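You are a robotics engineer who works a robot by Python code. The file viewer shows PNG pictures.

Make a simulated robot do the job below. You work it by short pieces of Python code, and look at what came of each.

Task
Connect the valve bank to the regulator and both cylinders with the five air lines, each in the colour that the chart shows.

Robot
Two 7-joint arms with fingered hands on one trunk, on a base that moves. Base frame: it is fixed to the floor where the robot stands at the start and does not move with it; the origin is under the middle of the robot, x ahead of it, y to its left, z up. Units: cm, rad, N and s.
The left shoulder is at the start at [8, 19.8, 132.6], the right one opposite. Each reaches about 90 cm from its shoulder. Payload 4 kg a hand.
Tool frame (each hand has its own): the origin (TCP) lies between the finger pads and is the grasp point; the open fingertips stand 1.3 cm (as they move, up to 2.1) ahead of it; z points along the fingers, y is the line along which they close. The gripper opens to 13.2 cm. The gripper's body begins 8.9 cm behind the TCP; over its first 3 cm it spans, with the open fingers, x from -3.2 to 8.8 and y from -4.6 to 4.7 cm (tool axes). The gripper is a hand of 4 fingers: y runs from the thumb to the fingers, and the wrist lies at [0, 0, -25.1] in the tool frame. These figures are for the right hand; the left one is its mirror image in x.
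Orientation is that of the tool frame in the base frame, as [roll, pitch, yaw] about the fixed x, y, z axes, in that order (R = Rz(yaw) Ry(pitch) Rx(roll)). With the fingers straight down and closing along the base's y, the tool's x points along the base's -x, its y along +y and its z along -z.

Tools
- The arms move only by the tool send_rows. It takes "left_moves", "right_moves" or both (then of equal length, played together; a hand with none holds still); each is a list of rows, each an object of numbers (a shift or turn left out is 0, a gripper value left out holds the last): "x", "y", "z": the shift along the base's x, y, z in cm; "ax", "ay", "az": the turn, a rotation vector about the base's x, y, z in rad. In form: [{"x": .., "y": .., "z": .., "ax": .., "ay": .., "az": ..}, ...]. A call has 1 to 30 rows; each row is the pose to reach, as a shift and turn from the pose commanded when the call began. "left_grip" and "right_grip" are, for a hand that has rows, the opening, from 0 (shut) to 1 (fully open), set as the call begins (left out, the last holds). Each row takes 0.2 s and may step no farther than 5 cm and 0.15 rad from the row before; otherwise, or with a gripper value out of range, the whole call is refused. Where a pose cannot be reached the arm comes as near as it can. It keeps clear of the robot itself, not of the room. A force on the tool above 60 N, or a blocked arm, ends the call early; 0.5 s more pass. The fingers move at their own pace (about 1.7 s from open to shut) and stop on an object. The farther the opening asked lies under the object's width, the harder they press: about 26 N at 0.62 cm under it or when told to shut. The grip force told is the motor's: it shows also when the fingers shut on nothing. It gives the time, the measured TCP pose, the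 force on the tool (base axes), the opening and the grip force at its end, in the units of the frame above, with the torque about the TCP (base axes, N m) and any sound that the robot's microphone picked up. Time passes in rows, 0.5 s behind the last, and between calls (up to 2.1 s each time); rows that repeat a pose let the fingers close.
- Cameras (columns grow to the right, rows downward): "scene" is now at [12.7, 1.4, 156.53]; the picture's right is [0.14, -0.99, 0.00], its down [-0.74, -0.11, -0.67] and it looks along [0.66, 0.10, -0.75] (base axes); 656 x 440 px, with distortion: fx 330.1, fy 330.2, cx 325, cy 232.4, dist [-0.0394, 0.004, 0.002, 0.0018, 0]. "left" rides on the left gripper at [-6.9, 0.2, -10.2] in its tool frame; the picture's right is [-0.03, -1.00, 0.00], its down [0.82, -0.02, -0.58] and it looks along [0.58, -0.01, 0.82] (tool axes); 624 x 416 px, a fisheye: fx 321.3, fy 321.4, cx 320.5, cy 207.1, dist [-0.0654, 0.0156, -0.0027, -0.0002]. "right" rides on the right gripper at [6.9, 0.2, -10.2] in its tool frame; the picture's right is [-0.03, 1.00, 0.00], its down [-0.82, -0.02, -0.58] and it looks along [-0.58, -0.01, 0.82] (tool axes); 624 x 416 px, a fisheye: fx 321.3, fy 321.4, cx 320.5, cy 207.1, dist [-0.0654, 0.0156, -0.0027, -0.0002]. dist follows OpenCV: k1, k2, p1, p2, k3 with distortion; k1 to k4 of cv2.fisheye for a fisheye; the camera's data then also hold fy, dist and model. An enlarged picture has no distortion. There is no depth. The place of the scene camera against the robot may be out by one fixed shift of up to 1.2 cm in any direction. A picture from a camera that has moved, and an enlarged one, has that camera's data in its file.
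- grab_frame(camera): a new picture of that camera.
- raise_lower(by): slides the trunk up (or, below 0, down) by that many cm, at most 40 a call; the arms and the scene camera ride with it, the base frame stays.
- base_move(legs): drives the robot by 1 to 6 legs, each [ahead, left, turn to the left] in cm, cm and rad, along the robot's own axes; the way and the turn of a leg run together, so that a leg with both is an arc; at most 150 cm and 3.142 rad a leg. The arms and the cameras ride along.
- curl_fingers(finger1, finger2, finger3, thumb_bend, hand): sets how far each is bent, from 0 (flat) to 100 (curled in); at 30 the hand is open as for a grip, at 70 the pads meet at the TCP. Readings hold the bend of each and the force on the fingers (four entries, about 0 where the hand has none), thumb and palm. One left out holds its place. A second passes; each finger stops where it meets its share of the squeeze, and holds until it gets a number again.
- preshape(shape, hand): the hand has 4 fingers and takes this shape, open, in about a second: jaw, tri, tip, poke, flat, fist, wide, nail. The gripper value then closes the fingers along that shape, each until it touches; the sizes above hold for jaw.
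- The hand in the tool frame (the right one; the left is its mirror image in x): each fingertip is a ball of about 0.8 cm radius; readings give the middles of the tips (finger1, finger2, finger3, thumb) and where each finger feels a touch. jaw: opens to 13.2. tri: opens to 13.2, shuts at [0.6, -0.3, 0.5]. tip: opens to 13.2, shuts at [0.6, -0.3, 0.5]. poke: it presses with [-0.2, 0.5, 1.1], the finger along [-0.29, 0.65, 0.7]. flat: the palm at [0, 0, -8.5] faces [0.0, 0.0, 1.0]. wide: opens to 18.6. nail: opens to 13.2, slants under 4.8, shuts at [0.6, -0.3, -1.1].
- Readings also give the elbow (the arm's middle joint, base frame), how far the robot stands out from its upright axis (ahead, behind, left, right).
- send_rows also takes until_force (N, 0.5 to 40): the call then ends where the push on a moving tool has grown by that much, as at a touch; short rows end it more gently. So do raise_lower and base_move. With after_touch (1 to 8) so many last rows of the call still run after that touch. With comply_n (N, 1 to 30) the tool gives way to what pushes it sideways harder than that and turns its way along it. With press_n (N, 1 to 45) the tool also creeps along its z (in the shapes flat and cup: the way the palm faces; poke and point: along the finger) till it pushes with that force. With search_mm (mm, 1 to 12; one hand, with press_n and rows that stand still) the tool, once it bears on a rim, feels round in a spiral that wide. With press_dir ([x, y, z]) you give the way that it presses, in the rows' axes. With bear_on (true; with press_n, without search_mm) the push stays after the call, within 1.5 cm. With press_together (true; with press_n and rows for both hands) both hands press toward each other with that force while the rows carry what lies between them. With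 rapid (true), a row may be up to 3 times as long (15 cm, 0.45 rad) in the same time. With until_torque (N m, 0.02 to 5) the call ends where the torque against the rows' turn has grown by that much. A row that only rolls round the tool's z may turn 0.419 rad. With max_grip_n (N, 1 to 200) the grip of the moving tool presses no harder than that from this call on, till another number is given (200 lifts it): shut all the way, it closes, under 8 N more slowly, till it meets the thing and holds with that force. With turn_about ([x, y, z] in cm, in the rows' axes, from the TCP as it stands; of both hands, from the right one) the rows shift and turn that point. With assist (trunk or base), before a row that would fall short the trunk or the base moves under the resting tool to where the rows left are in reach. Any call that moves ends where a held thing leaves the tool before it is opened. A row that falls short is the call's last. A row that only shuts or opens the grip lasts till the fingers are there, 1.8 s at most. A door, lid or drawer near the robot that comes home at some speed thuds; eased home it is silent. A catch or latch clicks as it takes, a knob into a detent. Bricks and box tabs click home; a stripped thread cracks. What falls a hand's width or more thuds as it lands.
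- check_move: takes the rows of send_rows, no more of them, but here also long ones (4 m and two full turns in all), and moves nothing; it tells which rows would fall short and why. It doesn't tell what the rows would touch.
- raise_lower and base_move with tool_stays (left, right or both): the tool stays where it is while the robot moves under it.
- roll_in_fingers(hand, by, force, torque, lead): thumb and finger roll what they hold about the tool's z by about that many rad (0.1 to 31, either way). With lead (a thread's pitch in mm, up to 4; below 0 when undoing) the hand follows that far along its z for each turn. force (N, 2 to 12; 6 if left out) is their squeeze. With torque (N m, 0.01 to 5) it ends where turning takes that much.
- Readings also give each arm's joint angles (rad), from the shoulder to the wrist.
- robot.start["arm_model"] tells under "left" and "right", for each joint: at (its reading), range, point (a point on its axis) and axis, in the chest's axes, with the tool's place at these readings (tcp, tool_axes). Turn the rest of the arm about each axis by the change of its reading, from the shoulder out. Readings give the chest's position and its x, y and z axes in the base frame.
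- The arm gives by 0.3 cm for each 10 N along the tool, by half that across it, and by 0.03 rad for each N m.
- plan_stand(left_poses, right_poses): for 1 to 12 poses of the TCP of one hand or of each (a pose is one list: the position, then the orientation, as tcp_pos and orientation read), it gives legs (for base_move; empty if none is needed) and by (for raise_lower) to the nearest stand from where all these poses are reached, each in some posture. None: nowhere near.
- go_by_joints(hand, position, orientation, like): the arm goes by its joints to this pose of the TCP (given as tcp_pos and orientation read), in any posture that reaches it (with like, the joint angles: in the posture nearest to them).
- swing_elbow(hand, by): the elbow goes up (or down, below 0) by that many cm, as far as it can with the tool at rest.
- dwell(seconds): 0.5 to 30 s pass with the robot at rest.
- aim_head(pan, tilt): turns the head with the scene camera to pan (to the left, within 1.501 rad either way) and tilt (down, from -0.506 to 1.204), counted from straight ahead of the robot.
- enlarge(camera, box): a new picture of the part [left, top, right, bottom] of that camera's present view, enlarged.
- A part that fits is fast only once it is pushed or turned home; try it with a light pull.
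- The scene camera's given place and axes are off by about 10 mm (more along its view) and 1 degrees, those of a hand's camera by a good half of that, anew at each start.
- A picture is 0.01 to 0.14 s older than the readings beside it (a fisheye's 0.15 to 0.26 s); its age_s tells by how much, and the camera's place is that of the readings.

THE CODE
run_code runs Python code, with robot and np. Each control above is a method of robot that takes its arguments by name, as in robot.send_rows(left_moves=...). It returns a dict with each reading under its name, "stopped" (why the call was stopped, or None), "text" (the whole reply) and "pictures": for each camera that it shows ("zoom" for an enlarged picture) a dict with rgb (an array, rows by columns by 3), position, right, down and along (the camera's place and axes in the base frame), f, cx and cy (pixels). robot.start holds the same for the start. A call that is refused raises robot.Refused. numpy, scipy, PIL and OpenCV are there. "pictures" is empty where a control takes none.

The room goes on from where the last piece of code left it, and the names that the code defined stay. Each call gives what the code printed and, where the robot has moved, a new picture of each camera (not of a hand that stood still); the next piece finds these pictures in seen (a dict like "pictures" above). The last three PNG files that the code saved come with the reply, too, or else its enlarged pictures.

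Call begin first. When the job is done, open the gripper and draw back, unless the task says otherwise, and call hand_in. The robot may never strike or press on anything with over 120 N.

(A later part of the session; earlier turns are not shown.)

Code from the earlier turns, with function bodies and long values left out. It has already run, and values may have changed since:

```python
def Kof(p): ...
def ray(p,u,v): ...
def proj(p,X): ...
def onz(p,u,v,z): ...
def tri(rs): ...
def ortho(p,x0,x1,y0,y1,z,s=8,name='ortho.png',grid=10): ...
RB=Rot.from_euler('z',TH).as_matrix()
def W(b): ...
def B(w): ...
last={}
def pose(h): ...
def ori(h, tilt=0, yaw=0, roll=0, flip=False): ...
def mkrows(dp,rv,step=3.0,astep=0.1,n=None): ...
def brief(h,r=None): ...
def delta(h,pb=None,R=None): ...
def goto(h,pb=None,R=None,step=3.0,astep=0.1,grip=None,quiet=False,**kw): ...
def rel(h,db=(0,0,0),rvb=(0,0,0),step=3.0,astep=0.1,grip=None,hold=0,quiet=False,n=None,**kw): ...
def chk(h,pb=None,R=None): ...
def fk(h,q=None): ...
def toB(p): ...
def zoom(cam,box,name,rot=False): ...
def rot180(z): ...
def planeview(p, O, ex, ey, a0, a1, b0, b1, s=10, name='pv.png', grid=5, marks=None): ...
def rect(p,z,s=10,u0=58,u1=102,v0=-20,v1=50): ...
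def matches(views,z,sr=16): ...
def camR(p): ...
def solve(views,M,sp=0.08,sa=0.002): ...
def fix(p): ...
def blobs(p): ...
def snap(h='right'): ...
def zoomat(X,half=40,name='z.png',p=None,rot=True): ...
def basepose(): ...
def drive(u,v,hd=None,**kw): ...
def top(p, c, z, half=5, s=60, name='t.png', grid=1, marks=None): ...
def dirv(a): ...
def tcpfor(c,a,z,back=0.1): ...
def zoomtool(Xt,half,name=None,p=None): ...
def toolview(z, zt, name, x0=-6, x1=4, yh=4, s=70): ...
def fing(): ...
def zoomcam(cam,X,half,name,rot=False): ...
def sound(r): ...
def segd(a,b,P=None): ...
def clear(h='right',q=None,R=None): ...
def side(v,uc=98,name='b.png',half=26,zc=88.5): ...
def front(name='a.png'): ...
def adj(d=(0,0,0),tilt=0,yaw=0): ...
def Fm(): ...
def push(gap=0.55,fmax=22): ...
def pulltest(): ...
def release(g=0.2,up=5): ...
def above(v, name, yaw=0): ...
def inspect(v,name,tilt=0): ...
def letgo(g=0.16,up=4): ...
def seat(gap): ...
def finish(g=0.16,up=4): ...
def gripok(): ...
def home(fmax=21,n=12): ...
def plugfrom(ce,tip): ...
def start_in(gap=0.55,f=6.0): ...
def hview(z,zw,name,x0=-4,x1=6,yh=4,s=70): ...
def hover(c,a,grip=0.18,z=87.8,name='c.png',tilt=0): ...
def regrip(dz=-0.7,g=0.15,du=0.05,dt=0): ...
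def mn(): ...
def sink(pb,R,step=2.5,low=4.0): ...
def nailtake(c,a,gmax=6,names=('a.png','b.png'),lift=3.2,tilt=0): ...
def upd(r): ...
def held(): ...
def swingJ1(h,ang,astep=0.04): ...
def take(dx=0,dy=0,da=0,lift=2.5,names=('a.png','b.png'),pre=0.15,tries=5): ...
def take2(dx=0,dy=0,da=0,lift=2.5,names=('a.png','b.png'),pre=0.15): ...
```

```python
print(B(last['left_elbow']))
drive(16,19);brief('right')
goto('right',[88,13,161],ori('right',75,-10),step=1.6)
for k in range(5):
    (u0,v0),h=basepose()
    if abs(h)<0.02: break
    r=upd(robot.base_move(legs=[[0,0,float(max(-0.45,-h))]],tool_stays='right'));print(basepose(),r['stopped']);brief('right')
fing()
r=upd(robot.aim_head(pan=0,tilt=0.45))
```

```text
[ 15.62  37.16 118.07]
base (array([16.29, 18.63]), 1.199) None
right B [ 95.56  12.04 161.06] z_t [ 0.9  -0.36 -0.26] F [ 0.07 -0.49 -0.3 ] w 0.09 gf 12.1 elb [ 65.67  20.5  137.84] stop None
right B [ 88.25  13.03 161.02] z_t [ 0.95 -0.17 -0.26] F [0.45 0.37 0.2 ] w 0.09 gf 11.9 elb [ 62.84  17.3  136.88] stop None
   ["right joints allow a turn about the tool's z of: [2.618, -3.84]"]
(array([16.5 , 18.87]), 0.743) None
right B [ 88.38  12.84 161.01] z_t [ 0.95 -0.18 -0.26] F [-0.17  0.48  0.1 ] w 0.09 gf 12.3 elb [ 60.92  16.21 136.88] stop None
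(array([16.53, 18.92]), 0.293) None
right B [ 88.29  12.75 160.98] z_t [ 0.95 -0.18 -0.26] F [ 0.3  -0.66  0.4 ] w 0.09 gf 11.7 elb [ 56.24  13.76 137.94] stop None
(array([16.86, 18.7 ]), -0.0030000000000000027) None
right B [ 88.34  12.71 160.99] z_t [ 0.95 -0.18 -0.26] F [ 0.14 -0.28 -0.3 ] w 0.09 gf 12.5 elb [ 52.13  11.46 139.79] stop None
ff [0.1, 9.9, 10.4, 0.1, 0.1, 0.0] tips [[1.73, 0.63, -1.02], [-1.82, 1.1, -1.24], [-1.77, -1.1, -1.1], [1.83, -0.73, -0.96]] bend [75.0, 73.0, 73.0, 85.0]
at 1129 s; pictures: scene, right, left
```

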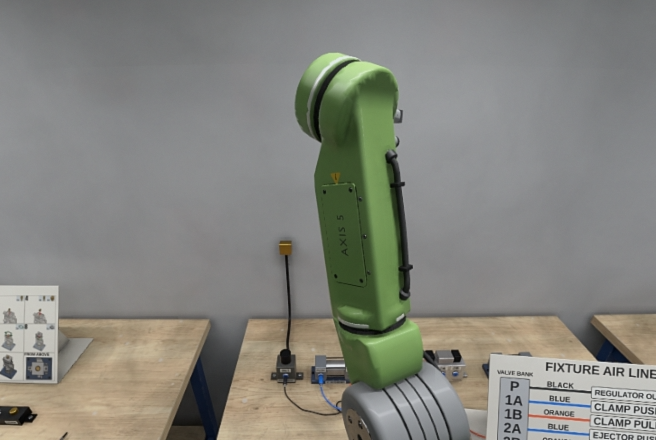

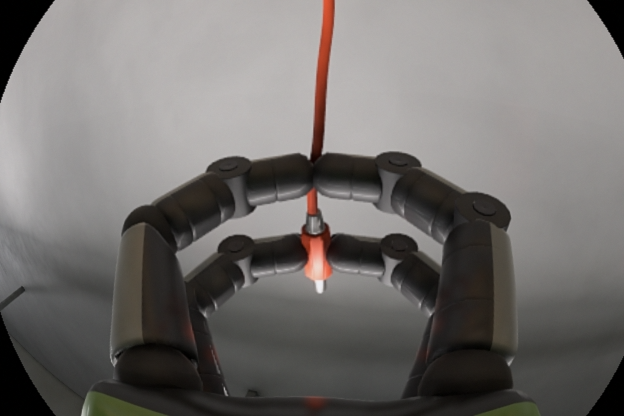

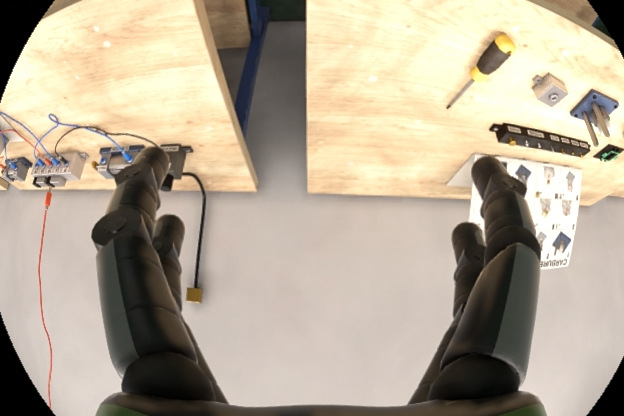

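```python
brief('left');print(RB.T@pose('left')[1])
chk('left',[66,52,112],ori('left',40,-86))
chk('right',[74,-2,156],ori('right',50,0))
chk('right',[73,-4,146],ori('right',40,0))
```

```text
left B [ 54.1   64.5  115.46] z_t [ 0.58  0.01 -0.82] F [ 0.35 -0.35 -0.1 ] w 13.23 gf 0.0 elb [ 26.83  42.82 118.09] stop None
[[ 0.82  0.01  0.58]
 [ 0.01 -1.    0.01]
 [ 0.58 -0.   -0.82]]
every row is in reach
left fingertips at the last pose, as now bent (base frame): [[65.4, 43.4, 110.5], [65.2, 40.7, 112.8], [80.0, 39.5, 112.8], [80.2, 42.3, 110.5]]
every row is in reach
right fingertips at the last pose, as now bent (base frame): [[71.1, -12.1, 155.3], [73.3, -11.9, 158.2], [73.0, -14.1, 158.1], [70.9, -13.4, 155.3]]
right hand would fall short: row 6 (row 6: joint 3, 6 at its end (1 is at the shoulder); short by 2.6 cm and 0.07 rad; the last pose is in reach with the trunk moved by -30.0 cm; with assist the robot looks for a place from which the rows are in reach)
right fingertips at the last pose, as now bent (base frame): [[69.7, -13.9, 145.6], [72.4, -13.8, 148.1], [72.1, -16.0, 148.0], [69.5, -15.2, 145.6]]
at 1131 s; pictures: scene
```

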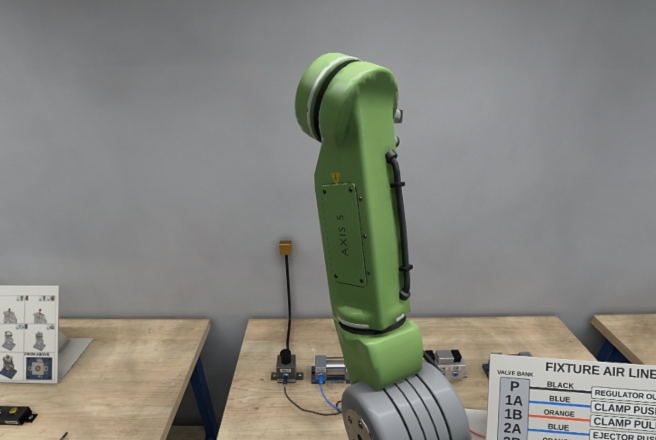

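```python
goto('left',[66,52,118],ori('left',45,-86))
goto('right',[74,-3,156],ori('right',50,0),step=1.5);fing()
upd(robot.dwell(seconds=2))
r=upd(robot.raise_lower(by=-6));brief('right')
pl=toB(robot.grab_frame(camera='left')['pictures']['left'])
zl=zoomcam('left',[70,-3,95],90,'a.png',True)
r=upd(robot.aim_head(pan=0,tilt=0.8))
```

```text
left B [ 62.47  55.93 117.07] z_t [ 0.33 -0.59 -0.74] F [ 0.04 -0.3   0.4 ] w 13.23 gf 0.1 elb [ 33.61  48.79 127.27] stop None
   ['left hand out of reach, approached as far as the arm can: row 12 (row 12: joint 3, 6 at its end (1 is at the shoulder); short by 1.0 cm and 0.105 rad)', "left joints allow a turn about the tool's z of: [1.745, -4.189]"]
right B [ 74.05  -3.27 155.97] z_t [ 0.77 -0.   -0.64] F [-0.27  0.47  0.  ] w 0.06 gf 12.0 elb [ 44.64  -2.69 143.24] stop None
   ["right joints allow a turn about the tool's z of: [2.618, -3.316]"]
ff [0.0, 9.2, 10.1, 0.0, 0.1, 0.1] tips [[1.81, 0.72, -1.05], [-1.82, 1.1, -1.24], [-1.77, -1.1, -1.1], [1.83, -0.73, -0.96]] bend [75.0, 73.0, 73.0, 85.0]
right B [ 74.08  -3.49 150.09] z_t [ 0.77 -0.   -0.64] F [-0.91 -0.03  0.  ] w 0.06 gf 12.1 elb [ 44.52  -2.48 137.05] stop None
at 1146 s; pictures: scene, right, left, a.png
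```

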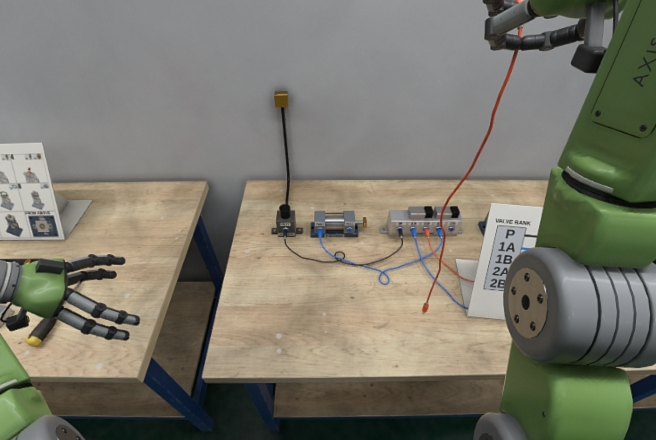

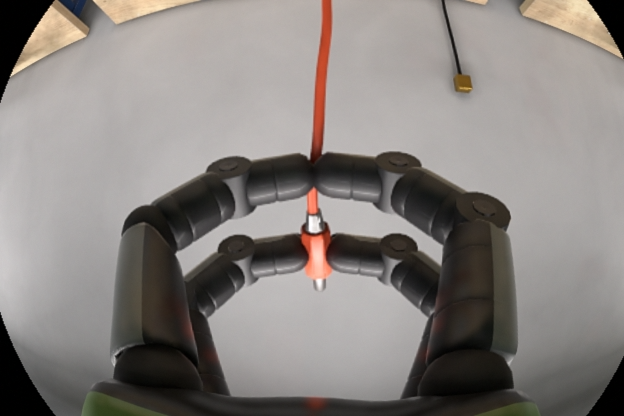

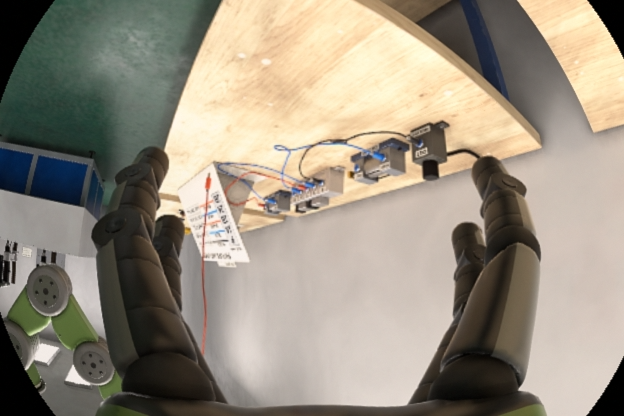

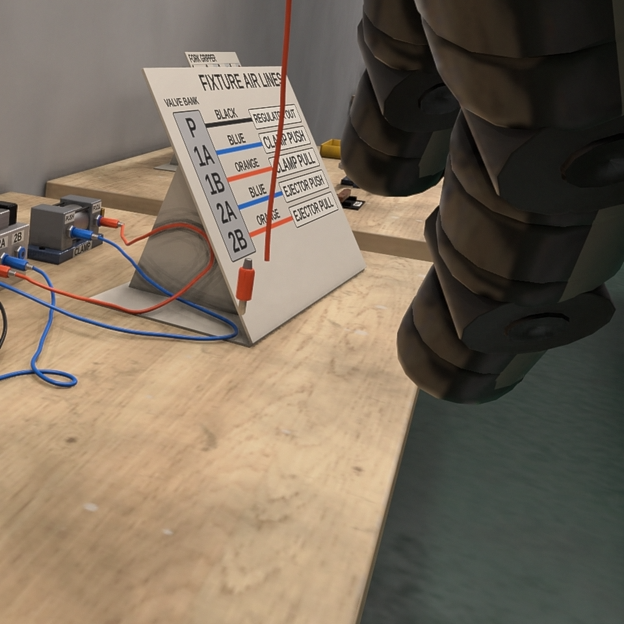

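```python
upd(robot.dwell(seconds=8))
zl=zoomcam('left',[70,-3,92],50,'a.png',True)
upd(robot.dwell(seconds=0.7))
zl=zoomcam('left',[70,-3,92],50,'b.png',True)
zs=zoomcam('scene',[70,-3,92],50,'c.png',False)
```

```text
at 1158 s; pictures: scene, a.png, b.png, c.png
```

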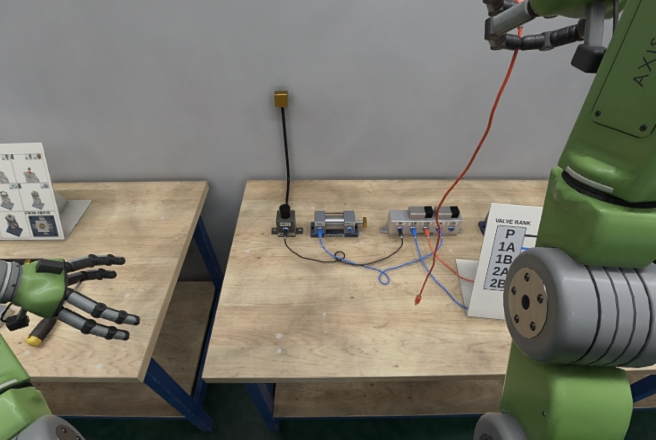

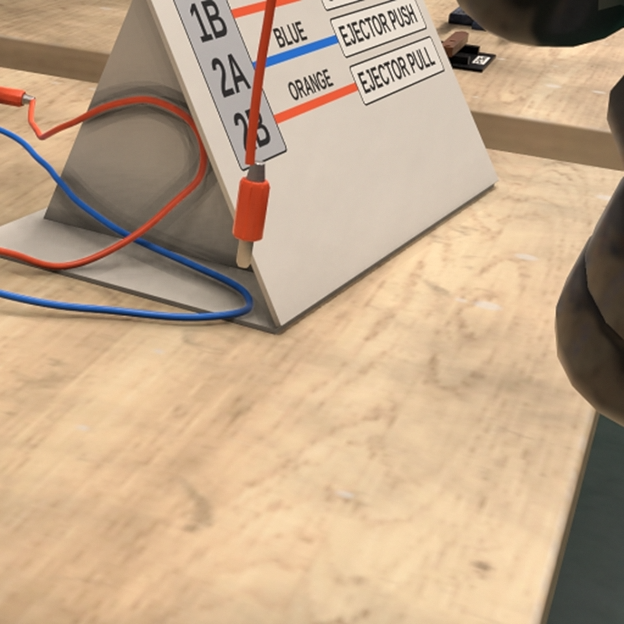

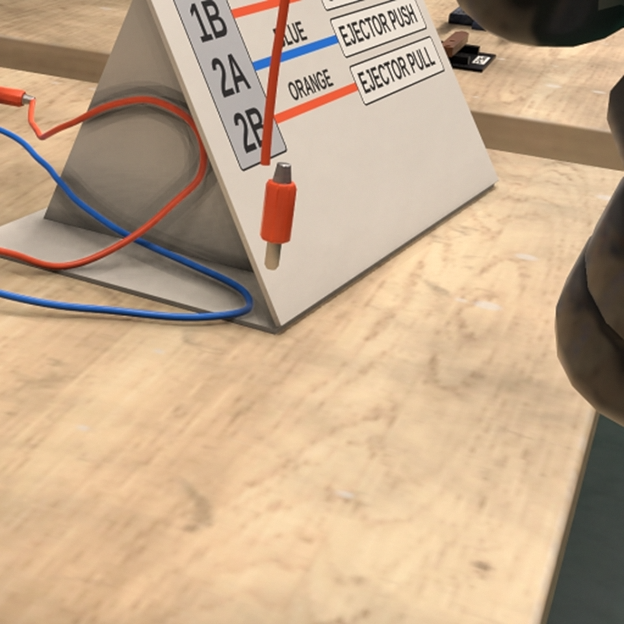

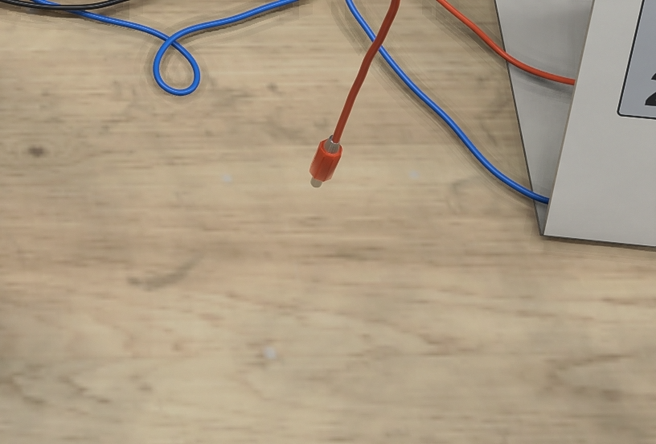

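```python
r=upd(robot.raise_lower(by=-5.5));brief('right')
for P,tl in [([74.5,2,140],50),([75,10,134],42),([75,19,125],30)]:
    goto('right',P,ori('right',tl,0),step=1.5)
fing()
zs=zoomcam('scene',[70,3,86],90,'c.png',False)
zl=zoomcam('left',[70,3,88],80,'a.png',True)
```

```text
right B [ 74.    -3.5  144.55] z_t [ 0.77 -0.   -0.64] F [-0.12 -1.23 -0.5 ] w 0.06 gf 11.9 elb [ 45.09  -2.35 131.76] stop None
right B [ 74.41   2.18 139.86] z_t [ 0.77  0.   -0.64] F [-0.33  0.15  0.5 ] w 0.06 gf 12.0 elb [ 44.55   1.28 127.26] stop None
   ["right joints allow a turn about the tool's z of: [2.618, -3.316]"]
right B [ 74.94   9.94 134.12] z_t [ 0.67 -0.   -0.75] F [ 0.42 -0.14 -0.2 ] w 0.06 gf 11.4 elb [ 44.17   5.24 126.01] stop None
   ["right joints allow a turn about the tool's z of: [2.618, -3.491]"]
right B [ 75.21  19.02 124.88] z_t [ 0.5   0.   -0.87] F [-0.61  0.01  0.2 ] w 0.05 gf 12.0 elb [ 43.69   9.13 124.11] stop None
   ["right joints allow a turn about the tool's z of: [2.443, -3.84]"]
ff [0.0, 9.4, 10.2, 0.0, 0.0, 0.0] tips [[1.81, 0.72, -1.05], [-1.82, 1.1, -1.24], [-1.77, -1.1, -1.1], [1.83, -0.73, -0.96]] bend [75.0, 73.0, 73.0, 85.0]
at 1167 s; pictures: scene, right, left, c.png, a.png
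```

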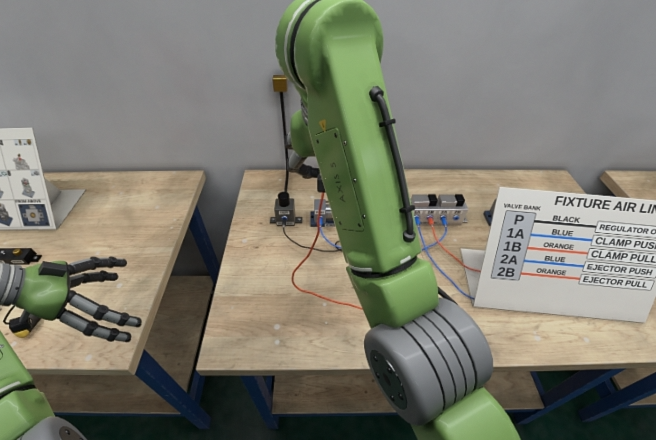

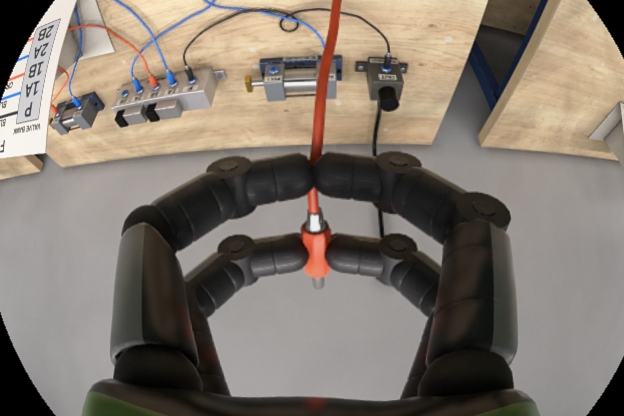

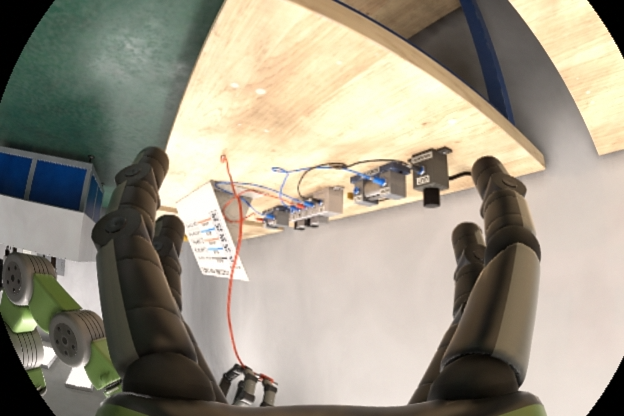

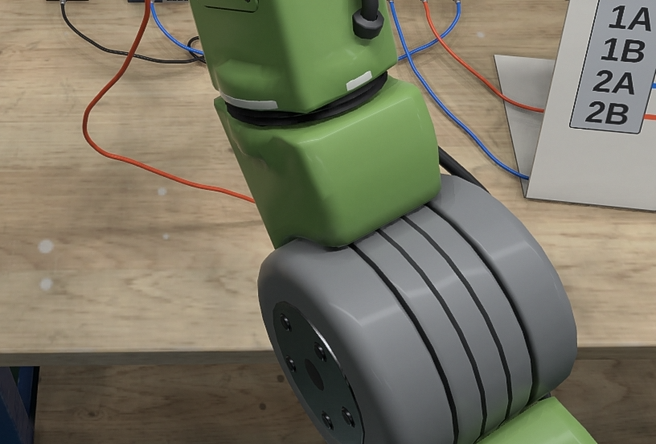

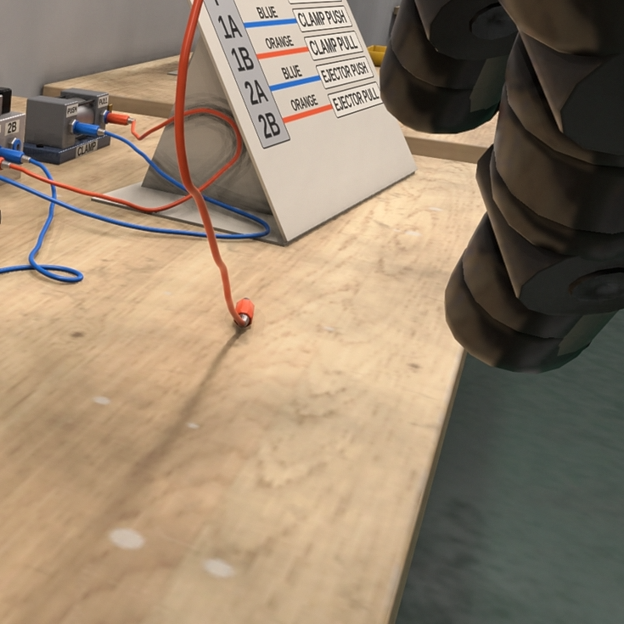

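```python
goto('right',[81,21,113],ori('right',12,0),step=1.5)
goto('right',[86,18,106],ori('right',3,0),step=1.5)
drive(33,20,tool_stays='right');brief('right');print(last['trunk travel left (down, up)'])
chk('right',[93.6,11.05,87.3],ori('right',0,0))
chk('left',[88,42,105],ori('left',32,-86));brief('left')
```

```text
right B [ 81.05  20.76 113.26] z_t [ 0.21 -0.   -0.98] F [-0.08 -0.82 -0.6 ] w 0.05 gf 11.8 elb [ 49.71   9.68 124.6 ] stop None
   ["right joints allow a turn about the tool's z of: [2.269, -4.014]"]
right B [ 85.88  18.11 105.73] z_t [ 0.06  0.   -1.  ] F [-0.91 -0.03 -0.2 ] w 0.05 gf 12.1 elb [ 55.07   9.04 126.59] stop None
   ["right joints allow a turn about the tool's z of: [1.92, -4.189]"]
base (array([32.03, 20.04]), -0.0010000000000000009) None
right B [ 85.6   17.97 105.86] z_t [ 0.06  0.   -1.  ] F [-0.41 -0.67 -0.2 ] w 0.05 gf 11.9 elb [ 57.71   7.54 118.62] stop None
[-73.9, 10.1]
every row is in reach
right fingertips at the last pose, as now bent (base frame): [[92.6, -1.6, 88.3], [96.2, -1.8, 88.5], [95.9, -3.9, 88.4], [92.4, -3.0, 88.3]]
every row is in reach
left fingertips at the last pose, as now bent (base frame): [[85.9, 30.6, 103.6], [85.7, 27.6, 105.5], [100.4, 26.5, 105.5], [100.6, 29.5, 103.6]]
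left B [ 78.42  56.9  105.74] z_t [ 0.33 -0.59 -0.74] F [ 0.1   0.72 -0.8 ] w 13.23 gf 0.1 elb [ 49.55  49.76 116.19] stop None
at 1176 s; pictures: scene, right, left
```

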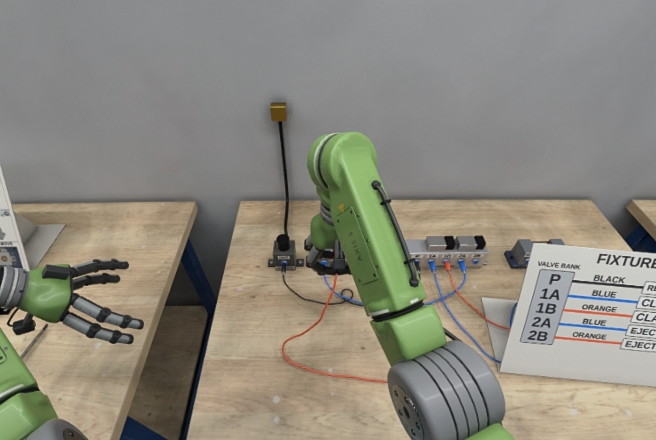

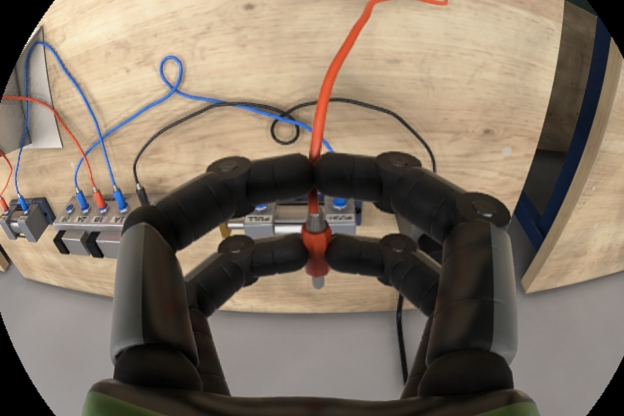

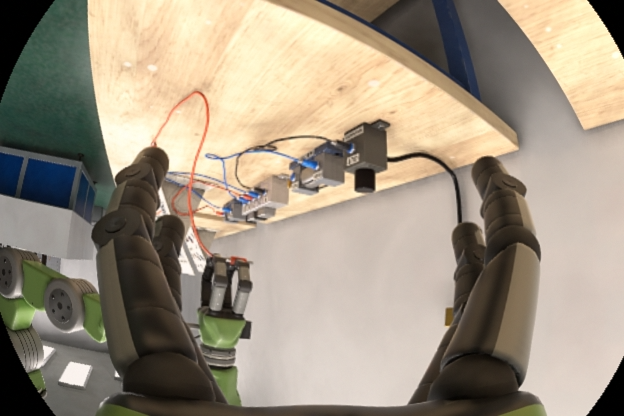

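```python
goto('right',[91,12,95],ori('right',0,0),step=1.5)
goto('right',[93.3,11.05,88.2],ori('right',0,0),step=1.0)
goto('left',[88,42,105],ori('left',32,-86))
upd(robot.dwell(seconds=1));fing();print(last.get('right_touch'))
zoomtool([-4,0,-0.6],60,'a.png');side(11.05,half=28)
```

```text
right B [91.09 12.08 95.13] z_t [-0.01 -0.   -1.  ] F [-0.55  0.32 -0.7 ] w 0.05 gf 12.2 elb [ 61.28   5.12 114.7 ] stop None
   ["right joints allow a turn about the tool's z of: [2.443, -4.014]"]
right B [93.16 11.05 88.01] z_t [ 0.    0.01 -1.  ] F [ 0.69 -0.61 -0.1 ] w 0.05 gf 12.0 elb [ 62.83   4.75 112.66] stop None
   ["right joints allow a turn about the tool's z of: [1.92, -4.189]"]
left B [ 88.23  41.87 104.87] z_t [ 0.04 -0.53 -0.85] F [ 0.38  0.16 -0.6 ] w 13.23 gf 0.1 elb [ 58.78  45.72 118.27] stop None
   ["left joints allow a turn about the tool's z of: [1.92, -4.189]"]
ff [0.1, 9.6, 10.3, 0.1, 0.0, 0.0] tips [[1.81, 0.72, -1.05], [-1.82, 1.1, -1.24], [-1.77, -1.1, -1.1], [1.83, -0.73, -0.96]] bend [75.0, 73.0, 73.0, 85.0]
[None, [-2.01, 0.48, -0.66], [-1.92, -0.48, -0.7], None]
at 1185 s; pictures: scene, right, left, a.png, b.png
```

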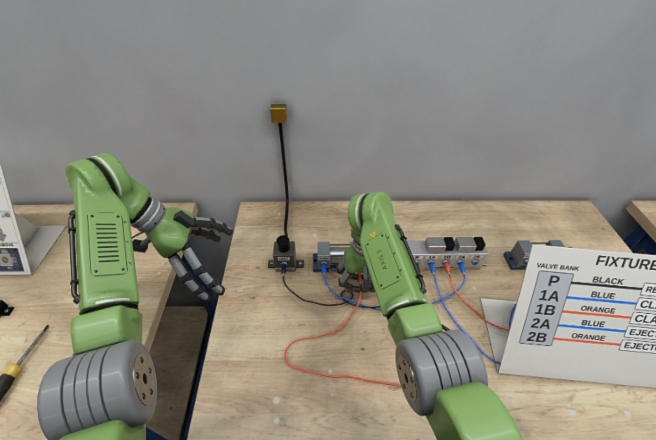

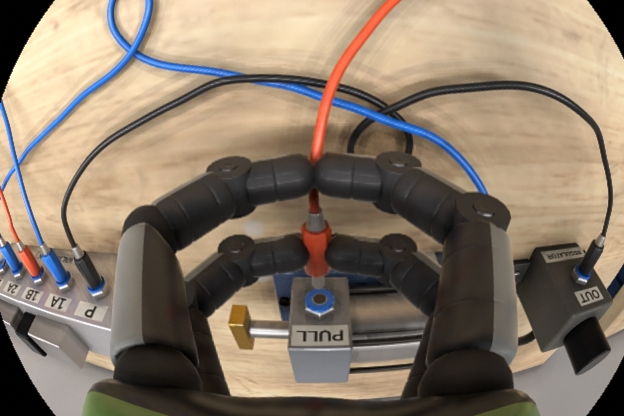

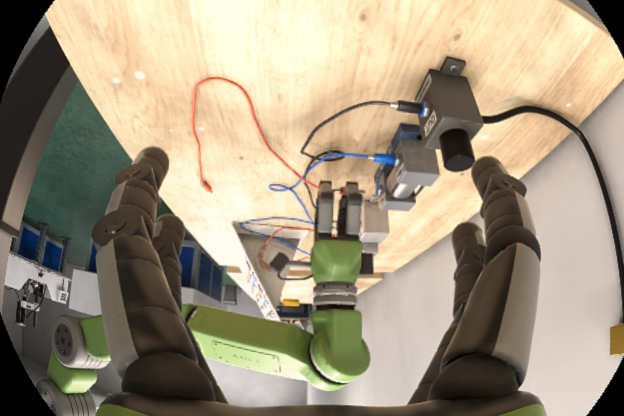

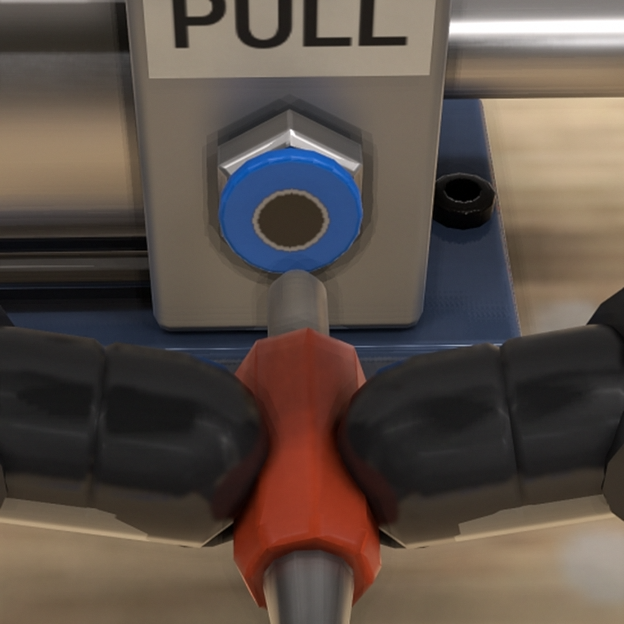

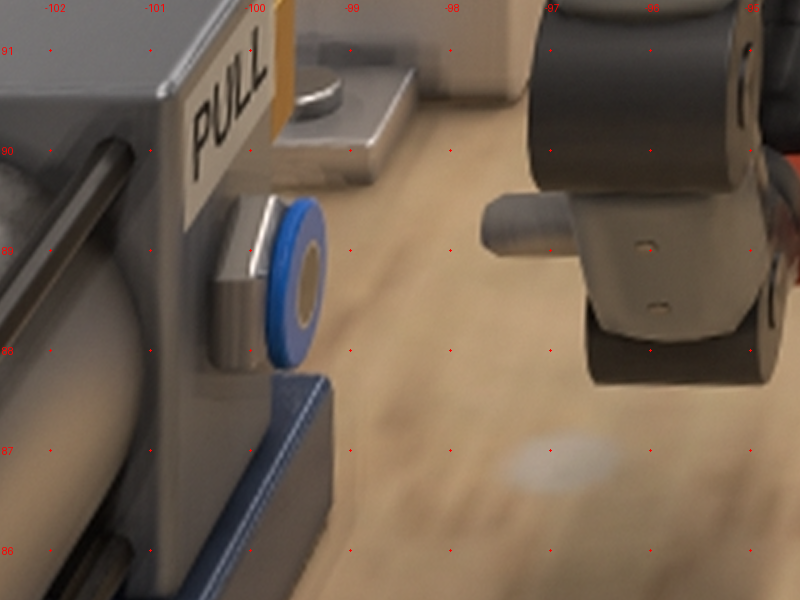

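```python
rel('right',(1.2,0.04,-0.57),step=0.5,hold=2);print(last.get('right_touch'))
zoomtool([-4,0,-0.6],60,'a.png');side(11.05,half=28)
```

```text
right B [94.43 11.07 87.6 ] z_t [ 0.01  0.   -1.  ] F [-0.78 -0.21 -0.7 ] w 0.05 gf 12.0 elb [ 63.68   5.22 113.42] stop None
   ["right joints allow a turn about the tool's z of: [1.92, -4.189]"]
[None, [-1.95, 0.48, -0.69], [-1.92, -0.62, -0.62], None]
at 1186 s; pictures: scene, right, a.png, b.png
```

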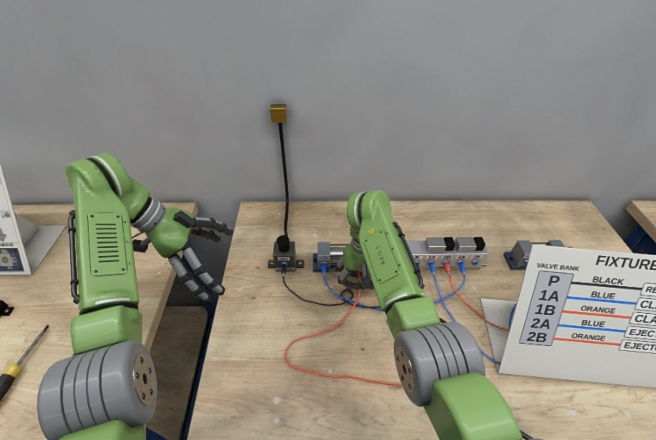

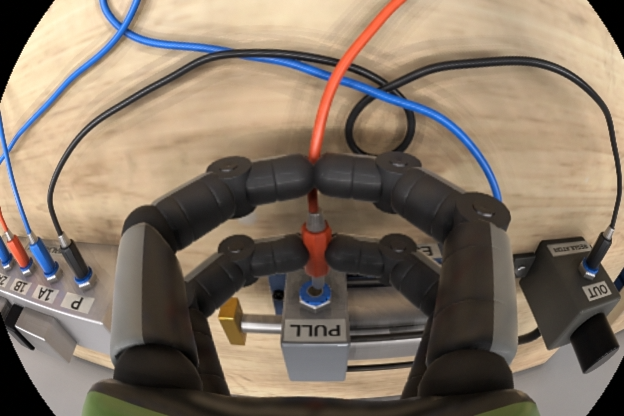

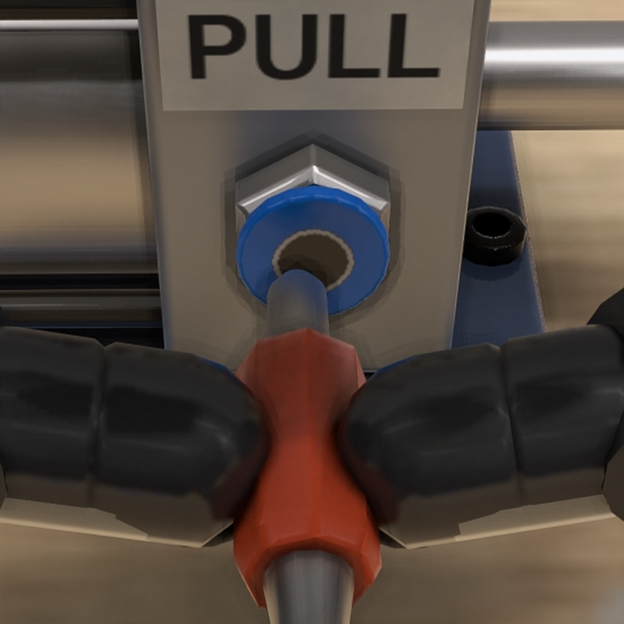

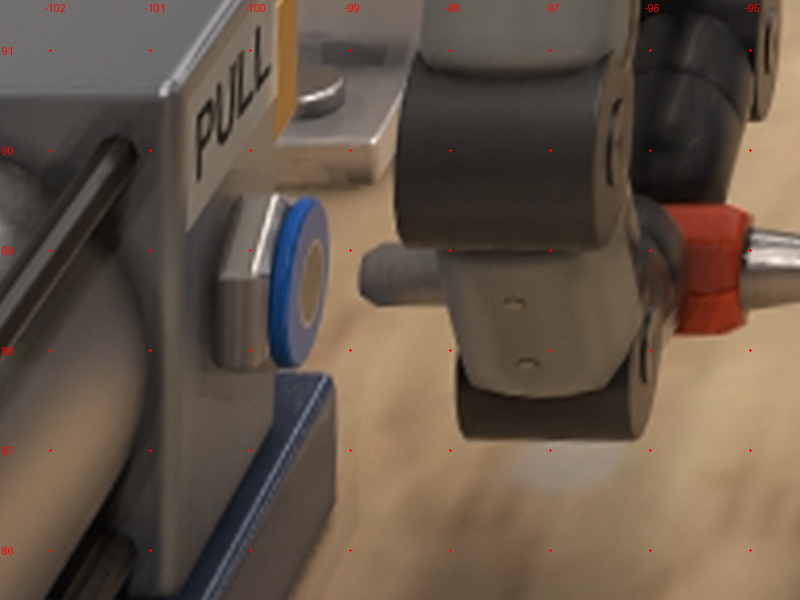

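```python
rel('right',(0.1,-0.15,-0.12),step=0.5,hold=2)
zoomtool([-4,0,-0.6],60,'c.png')
ok=start_in(0.38,f=5.5);print(ok,last.get('right_touch'))
zoomtool([-4,0,-0.6],60,'a.png');side(11.05,half=28)
```

```text
right B [94.55 11.02 87.36] z_t [ 0.01  0.   -1.  ] F [-0.33  0.15 -0.4 ] w 0.05 gf 12.0 elb [ 63.94   4.94 113.52] stop None
   ["right joints allow a turn about the tool's z of: [1.92, -4.189]"]
[95.11 10.88 87.35] went 0.56 [ 0.2   0.1  -0.42] [9.7, 10.4]
[95.26 10.86 87.23] went 0.71 [-0.74  0.96 -0.27] [11.2, 10.6]
[95.53 10.85 87.21] went 0.97 [-2.93  0.99  0.07] [11.2, 10.5]
[95.71 10.75 87.29] went 1.16 [-3.46  1.39  0.73] [11.1, 10.4]
[95.87 10.96 87.31] went 1.32 [-5.84  0.97  0.7 ] [10.8, 10.5]
True [None, [-2.04, 0.58, -0.66], [-1.7, -0.5, -0.67], None]
at 1192 s; pictures: scene, right, c.png, a.png, b.png
```

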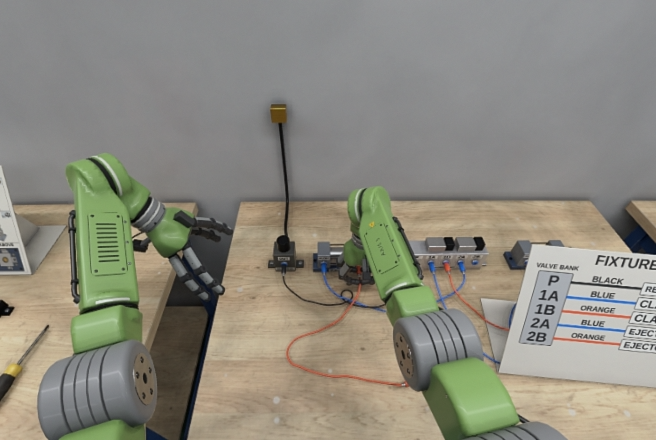

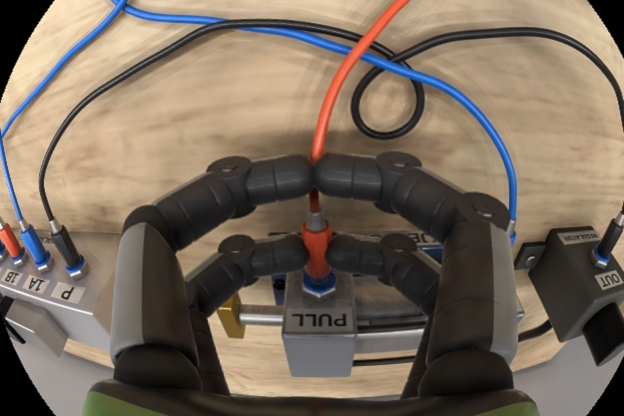

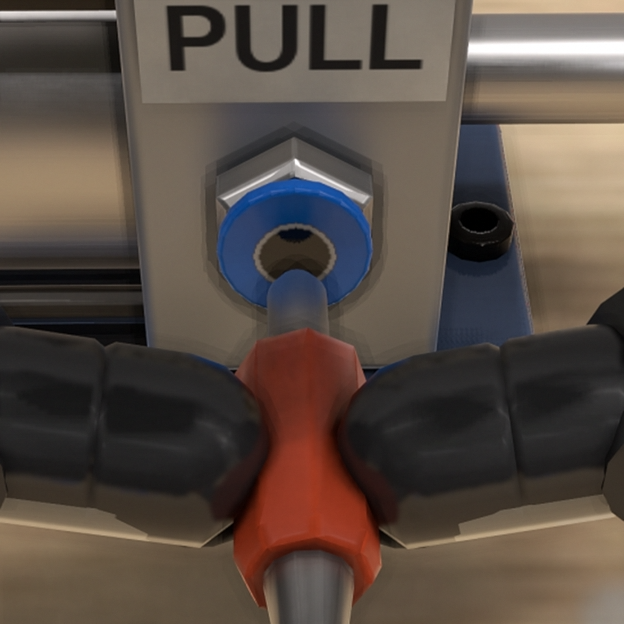

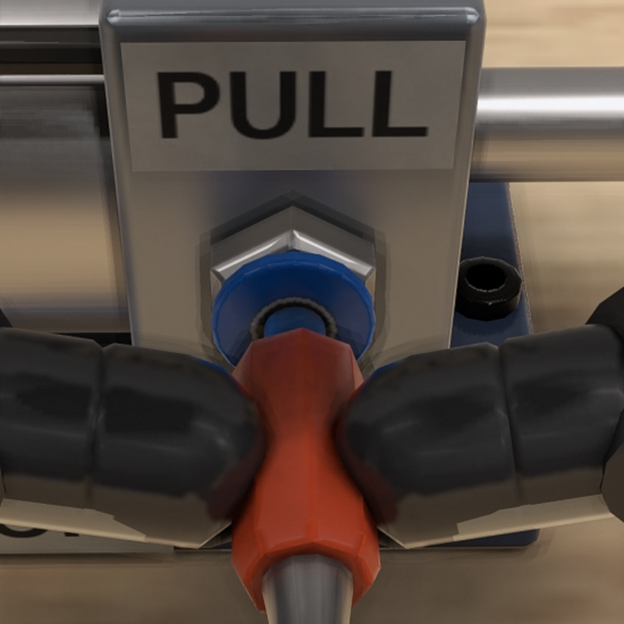

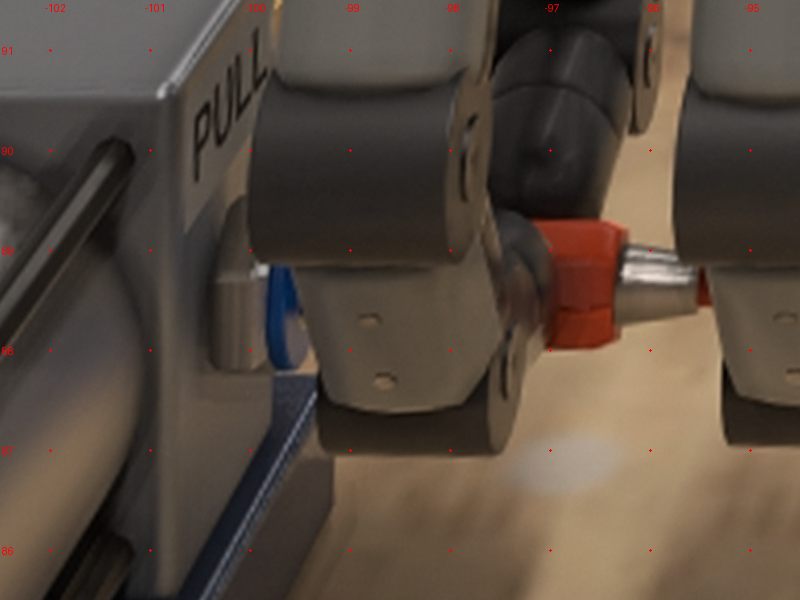

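```python
F=Fm();rel('right',(F[0]/22.+0.05,0,0),hold=2,quiet=True);t0=B(last['right_tcp_pos']);print(t0,Fm())
rel('right',grip=0.17,hold=5,quiet=True);fing()
rel('right',(-0.3,0,8),step=1.5)
inspect(11,'c.png')
upd(robot.preshape(shape='jaw',hand='right'))
rel('right',grip=0.16,hold=9,max_grip_n=200);fing()
goto('right',[t0[0]+0.05,10.9,90.2],ori('right',0,0),step=1.5)
upd(robot.dwell(seconds=0.5))
front();side(11.05,half=28)
```

```text
[95.86 10.96 87.31] [-2.29  0.79  0.66]
ff [0.1, 0.1, 0.1, 0.0, 0.0, 0.0] tips [[1.81, 1.93, -0.98], [-1.8, 2.05, -1.09], [-1.81, -1.89, -1.04], [1.83, -1.9, -1.08]] bend [68.0, 68.0, 69.0, 53.0]
right B [95.72 10.89 95.29] z_t [ 0.01  0.   -1.  ] F [ 0.18  0.83 -0.8 ] w 2.15 gf 0.1 elb [ 65.15   5.11 116.8 ] stop None
   ["right joints allow a turn about the tool's z of: [2.269, -4.014]"]
right B [95.73 10.9  95.26] z_t [ 0.01  0.   -1.  ] F [-0.59 -0.09 -0.3 ] w 2.11 gf 0.0 elb [ 65.15   5.11 116.8 ] stop None
   ["right joints allow a turn about the tool's z of: [2.269, -4.014]"]
ff [0.0, 0.0, 0.1, 0.1, 0.0, 0.1] tips [[1.78, 1.83, 0.52], [-1.86, 1.79, 0.55], [-1.8, -1.81, 0.53], [1.8, -1.9, 0.53]] bend [64.0, 64.0, 64.0, 64.0]
right B [95.8  10.74 90.33] z_t [-0.  0. -1.] F [-0.62  0.82  0.6 ] w 2.11 gf 0.0 elb [ 65.25   5.02 115.16] stop None
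   ["right joints allow a turn about the tool's z of: [1.92, -4.189]"]
at 1203 s; pictures: scene, right, c.png, a.png, b.png
```

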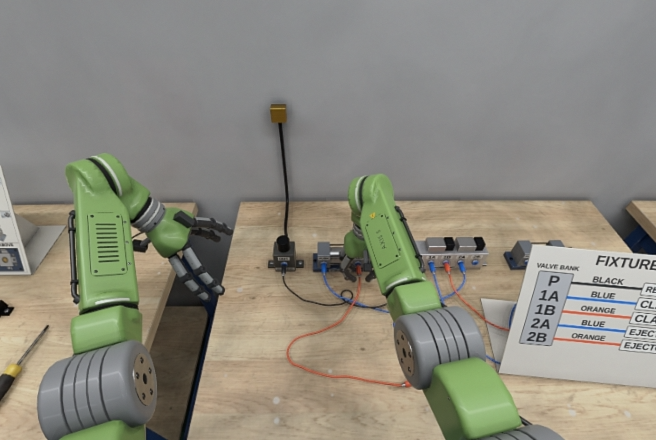

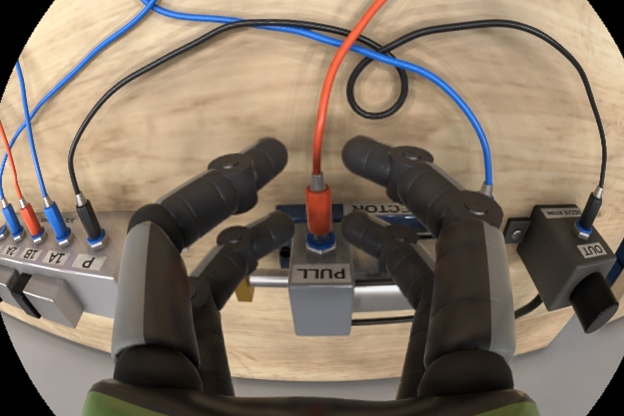

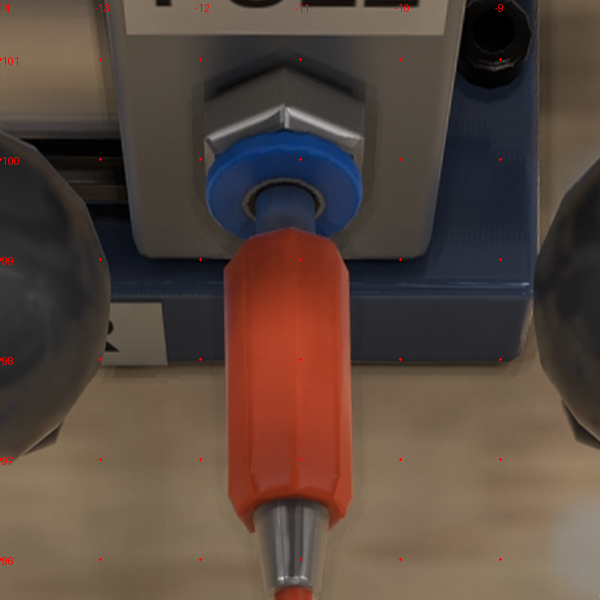

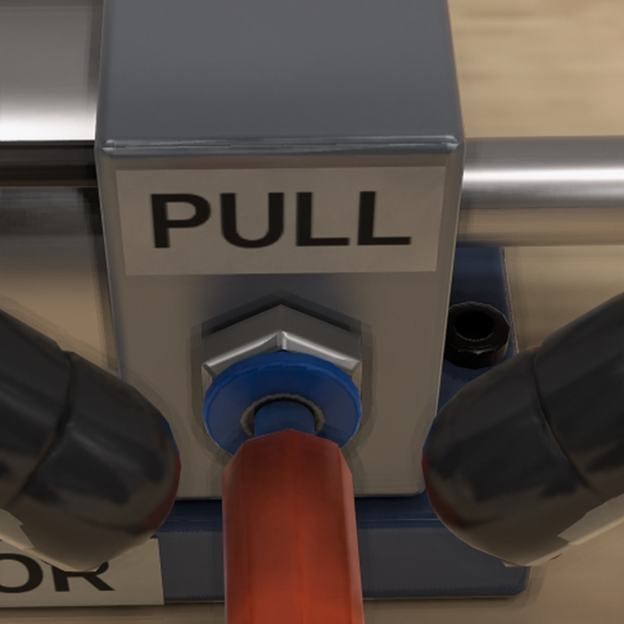

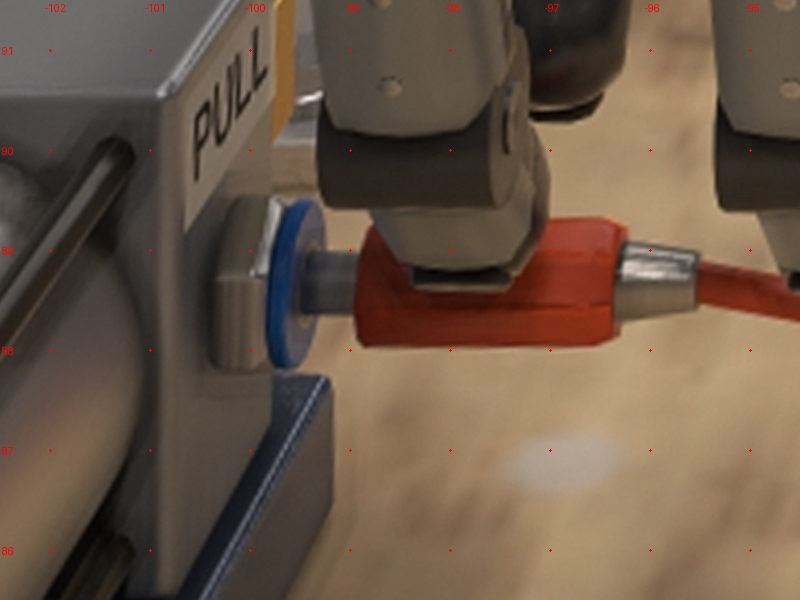

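```python
t=B(last['right_tcp_pos'])
rel('right',(95.65-t[0],0.15,88.6-t[2]),step=0.6,hold=2)
rel('right',grip=0,hold=7,max_grip_n=200);fing();print(last.get('right_touch'),Fm())
if gripok():
    ok=home();print(ok)
front();side(11.05,half=28)
```

```text
right B [95.57 11.01 88.55] z_t [-0.  0. -1.] F [ 0.42 -0.14  0.3 ] w 2.11 gf 0.0 elb [ 65.17   5.19 114.59] stop None
   ["right joints allow a turn about the tool's z of: [1.92, -4.189]"]
right B [95.57 11.02 88.57] z_t [-0.  0. -1.] F [ 0.49  0.07 -0.1 ] w 0.0 gf 25.6 elb [ 65.17   5.19 114.59] stop None
   ["right joints allow a turn about the tool's z of: [1.92, -4.189]"]
ff [0.0, 22.0, 21.6, 0.0, 0.0, 0.1] tips [[1.75, 0.39, 0.43], [-1.85, 1.01, 0.45], [-1.75, -1.09, 0.38], [1.77, -0.32, 0.53]] bend [72.0, 69.0, 69.0, 70.0]
[None, [-1.97, 0.62, 0.55], [-1.76, -0.72, 0.63], None] [0.02 0.41 0.1 ]
[95.77 11.13 88.57] went 0.20 [-5.29  0.44  1.56] [] [19.4, 19.2]
[95.82 11.11 88.54] went 0.25 [-9.6  -0.04  3.38] [] [17.7, 16.8]
[96.27 11.05 88.66] went 0.70 [-9.67 -0.06  4.03] [] [6.7, 6.1]
False
at 1211 s; pictures: scene, right, a.png, b.png
```

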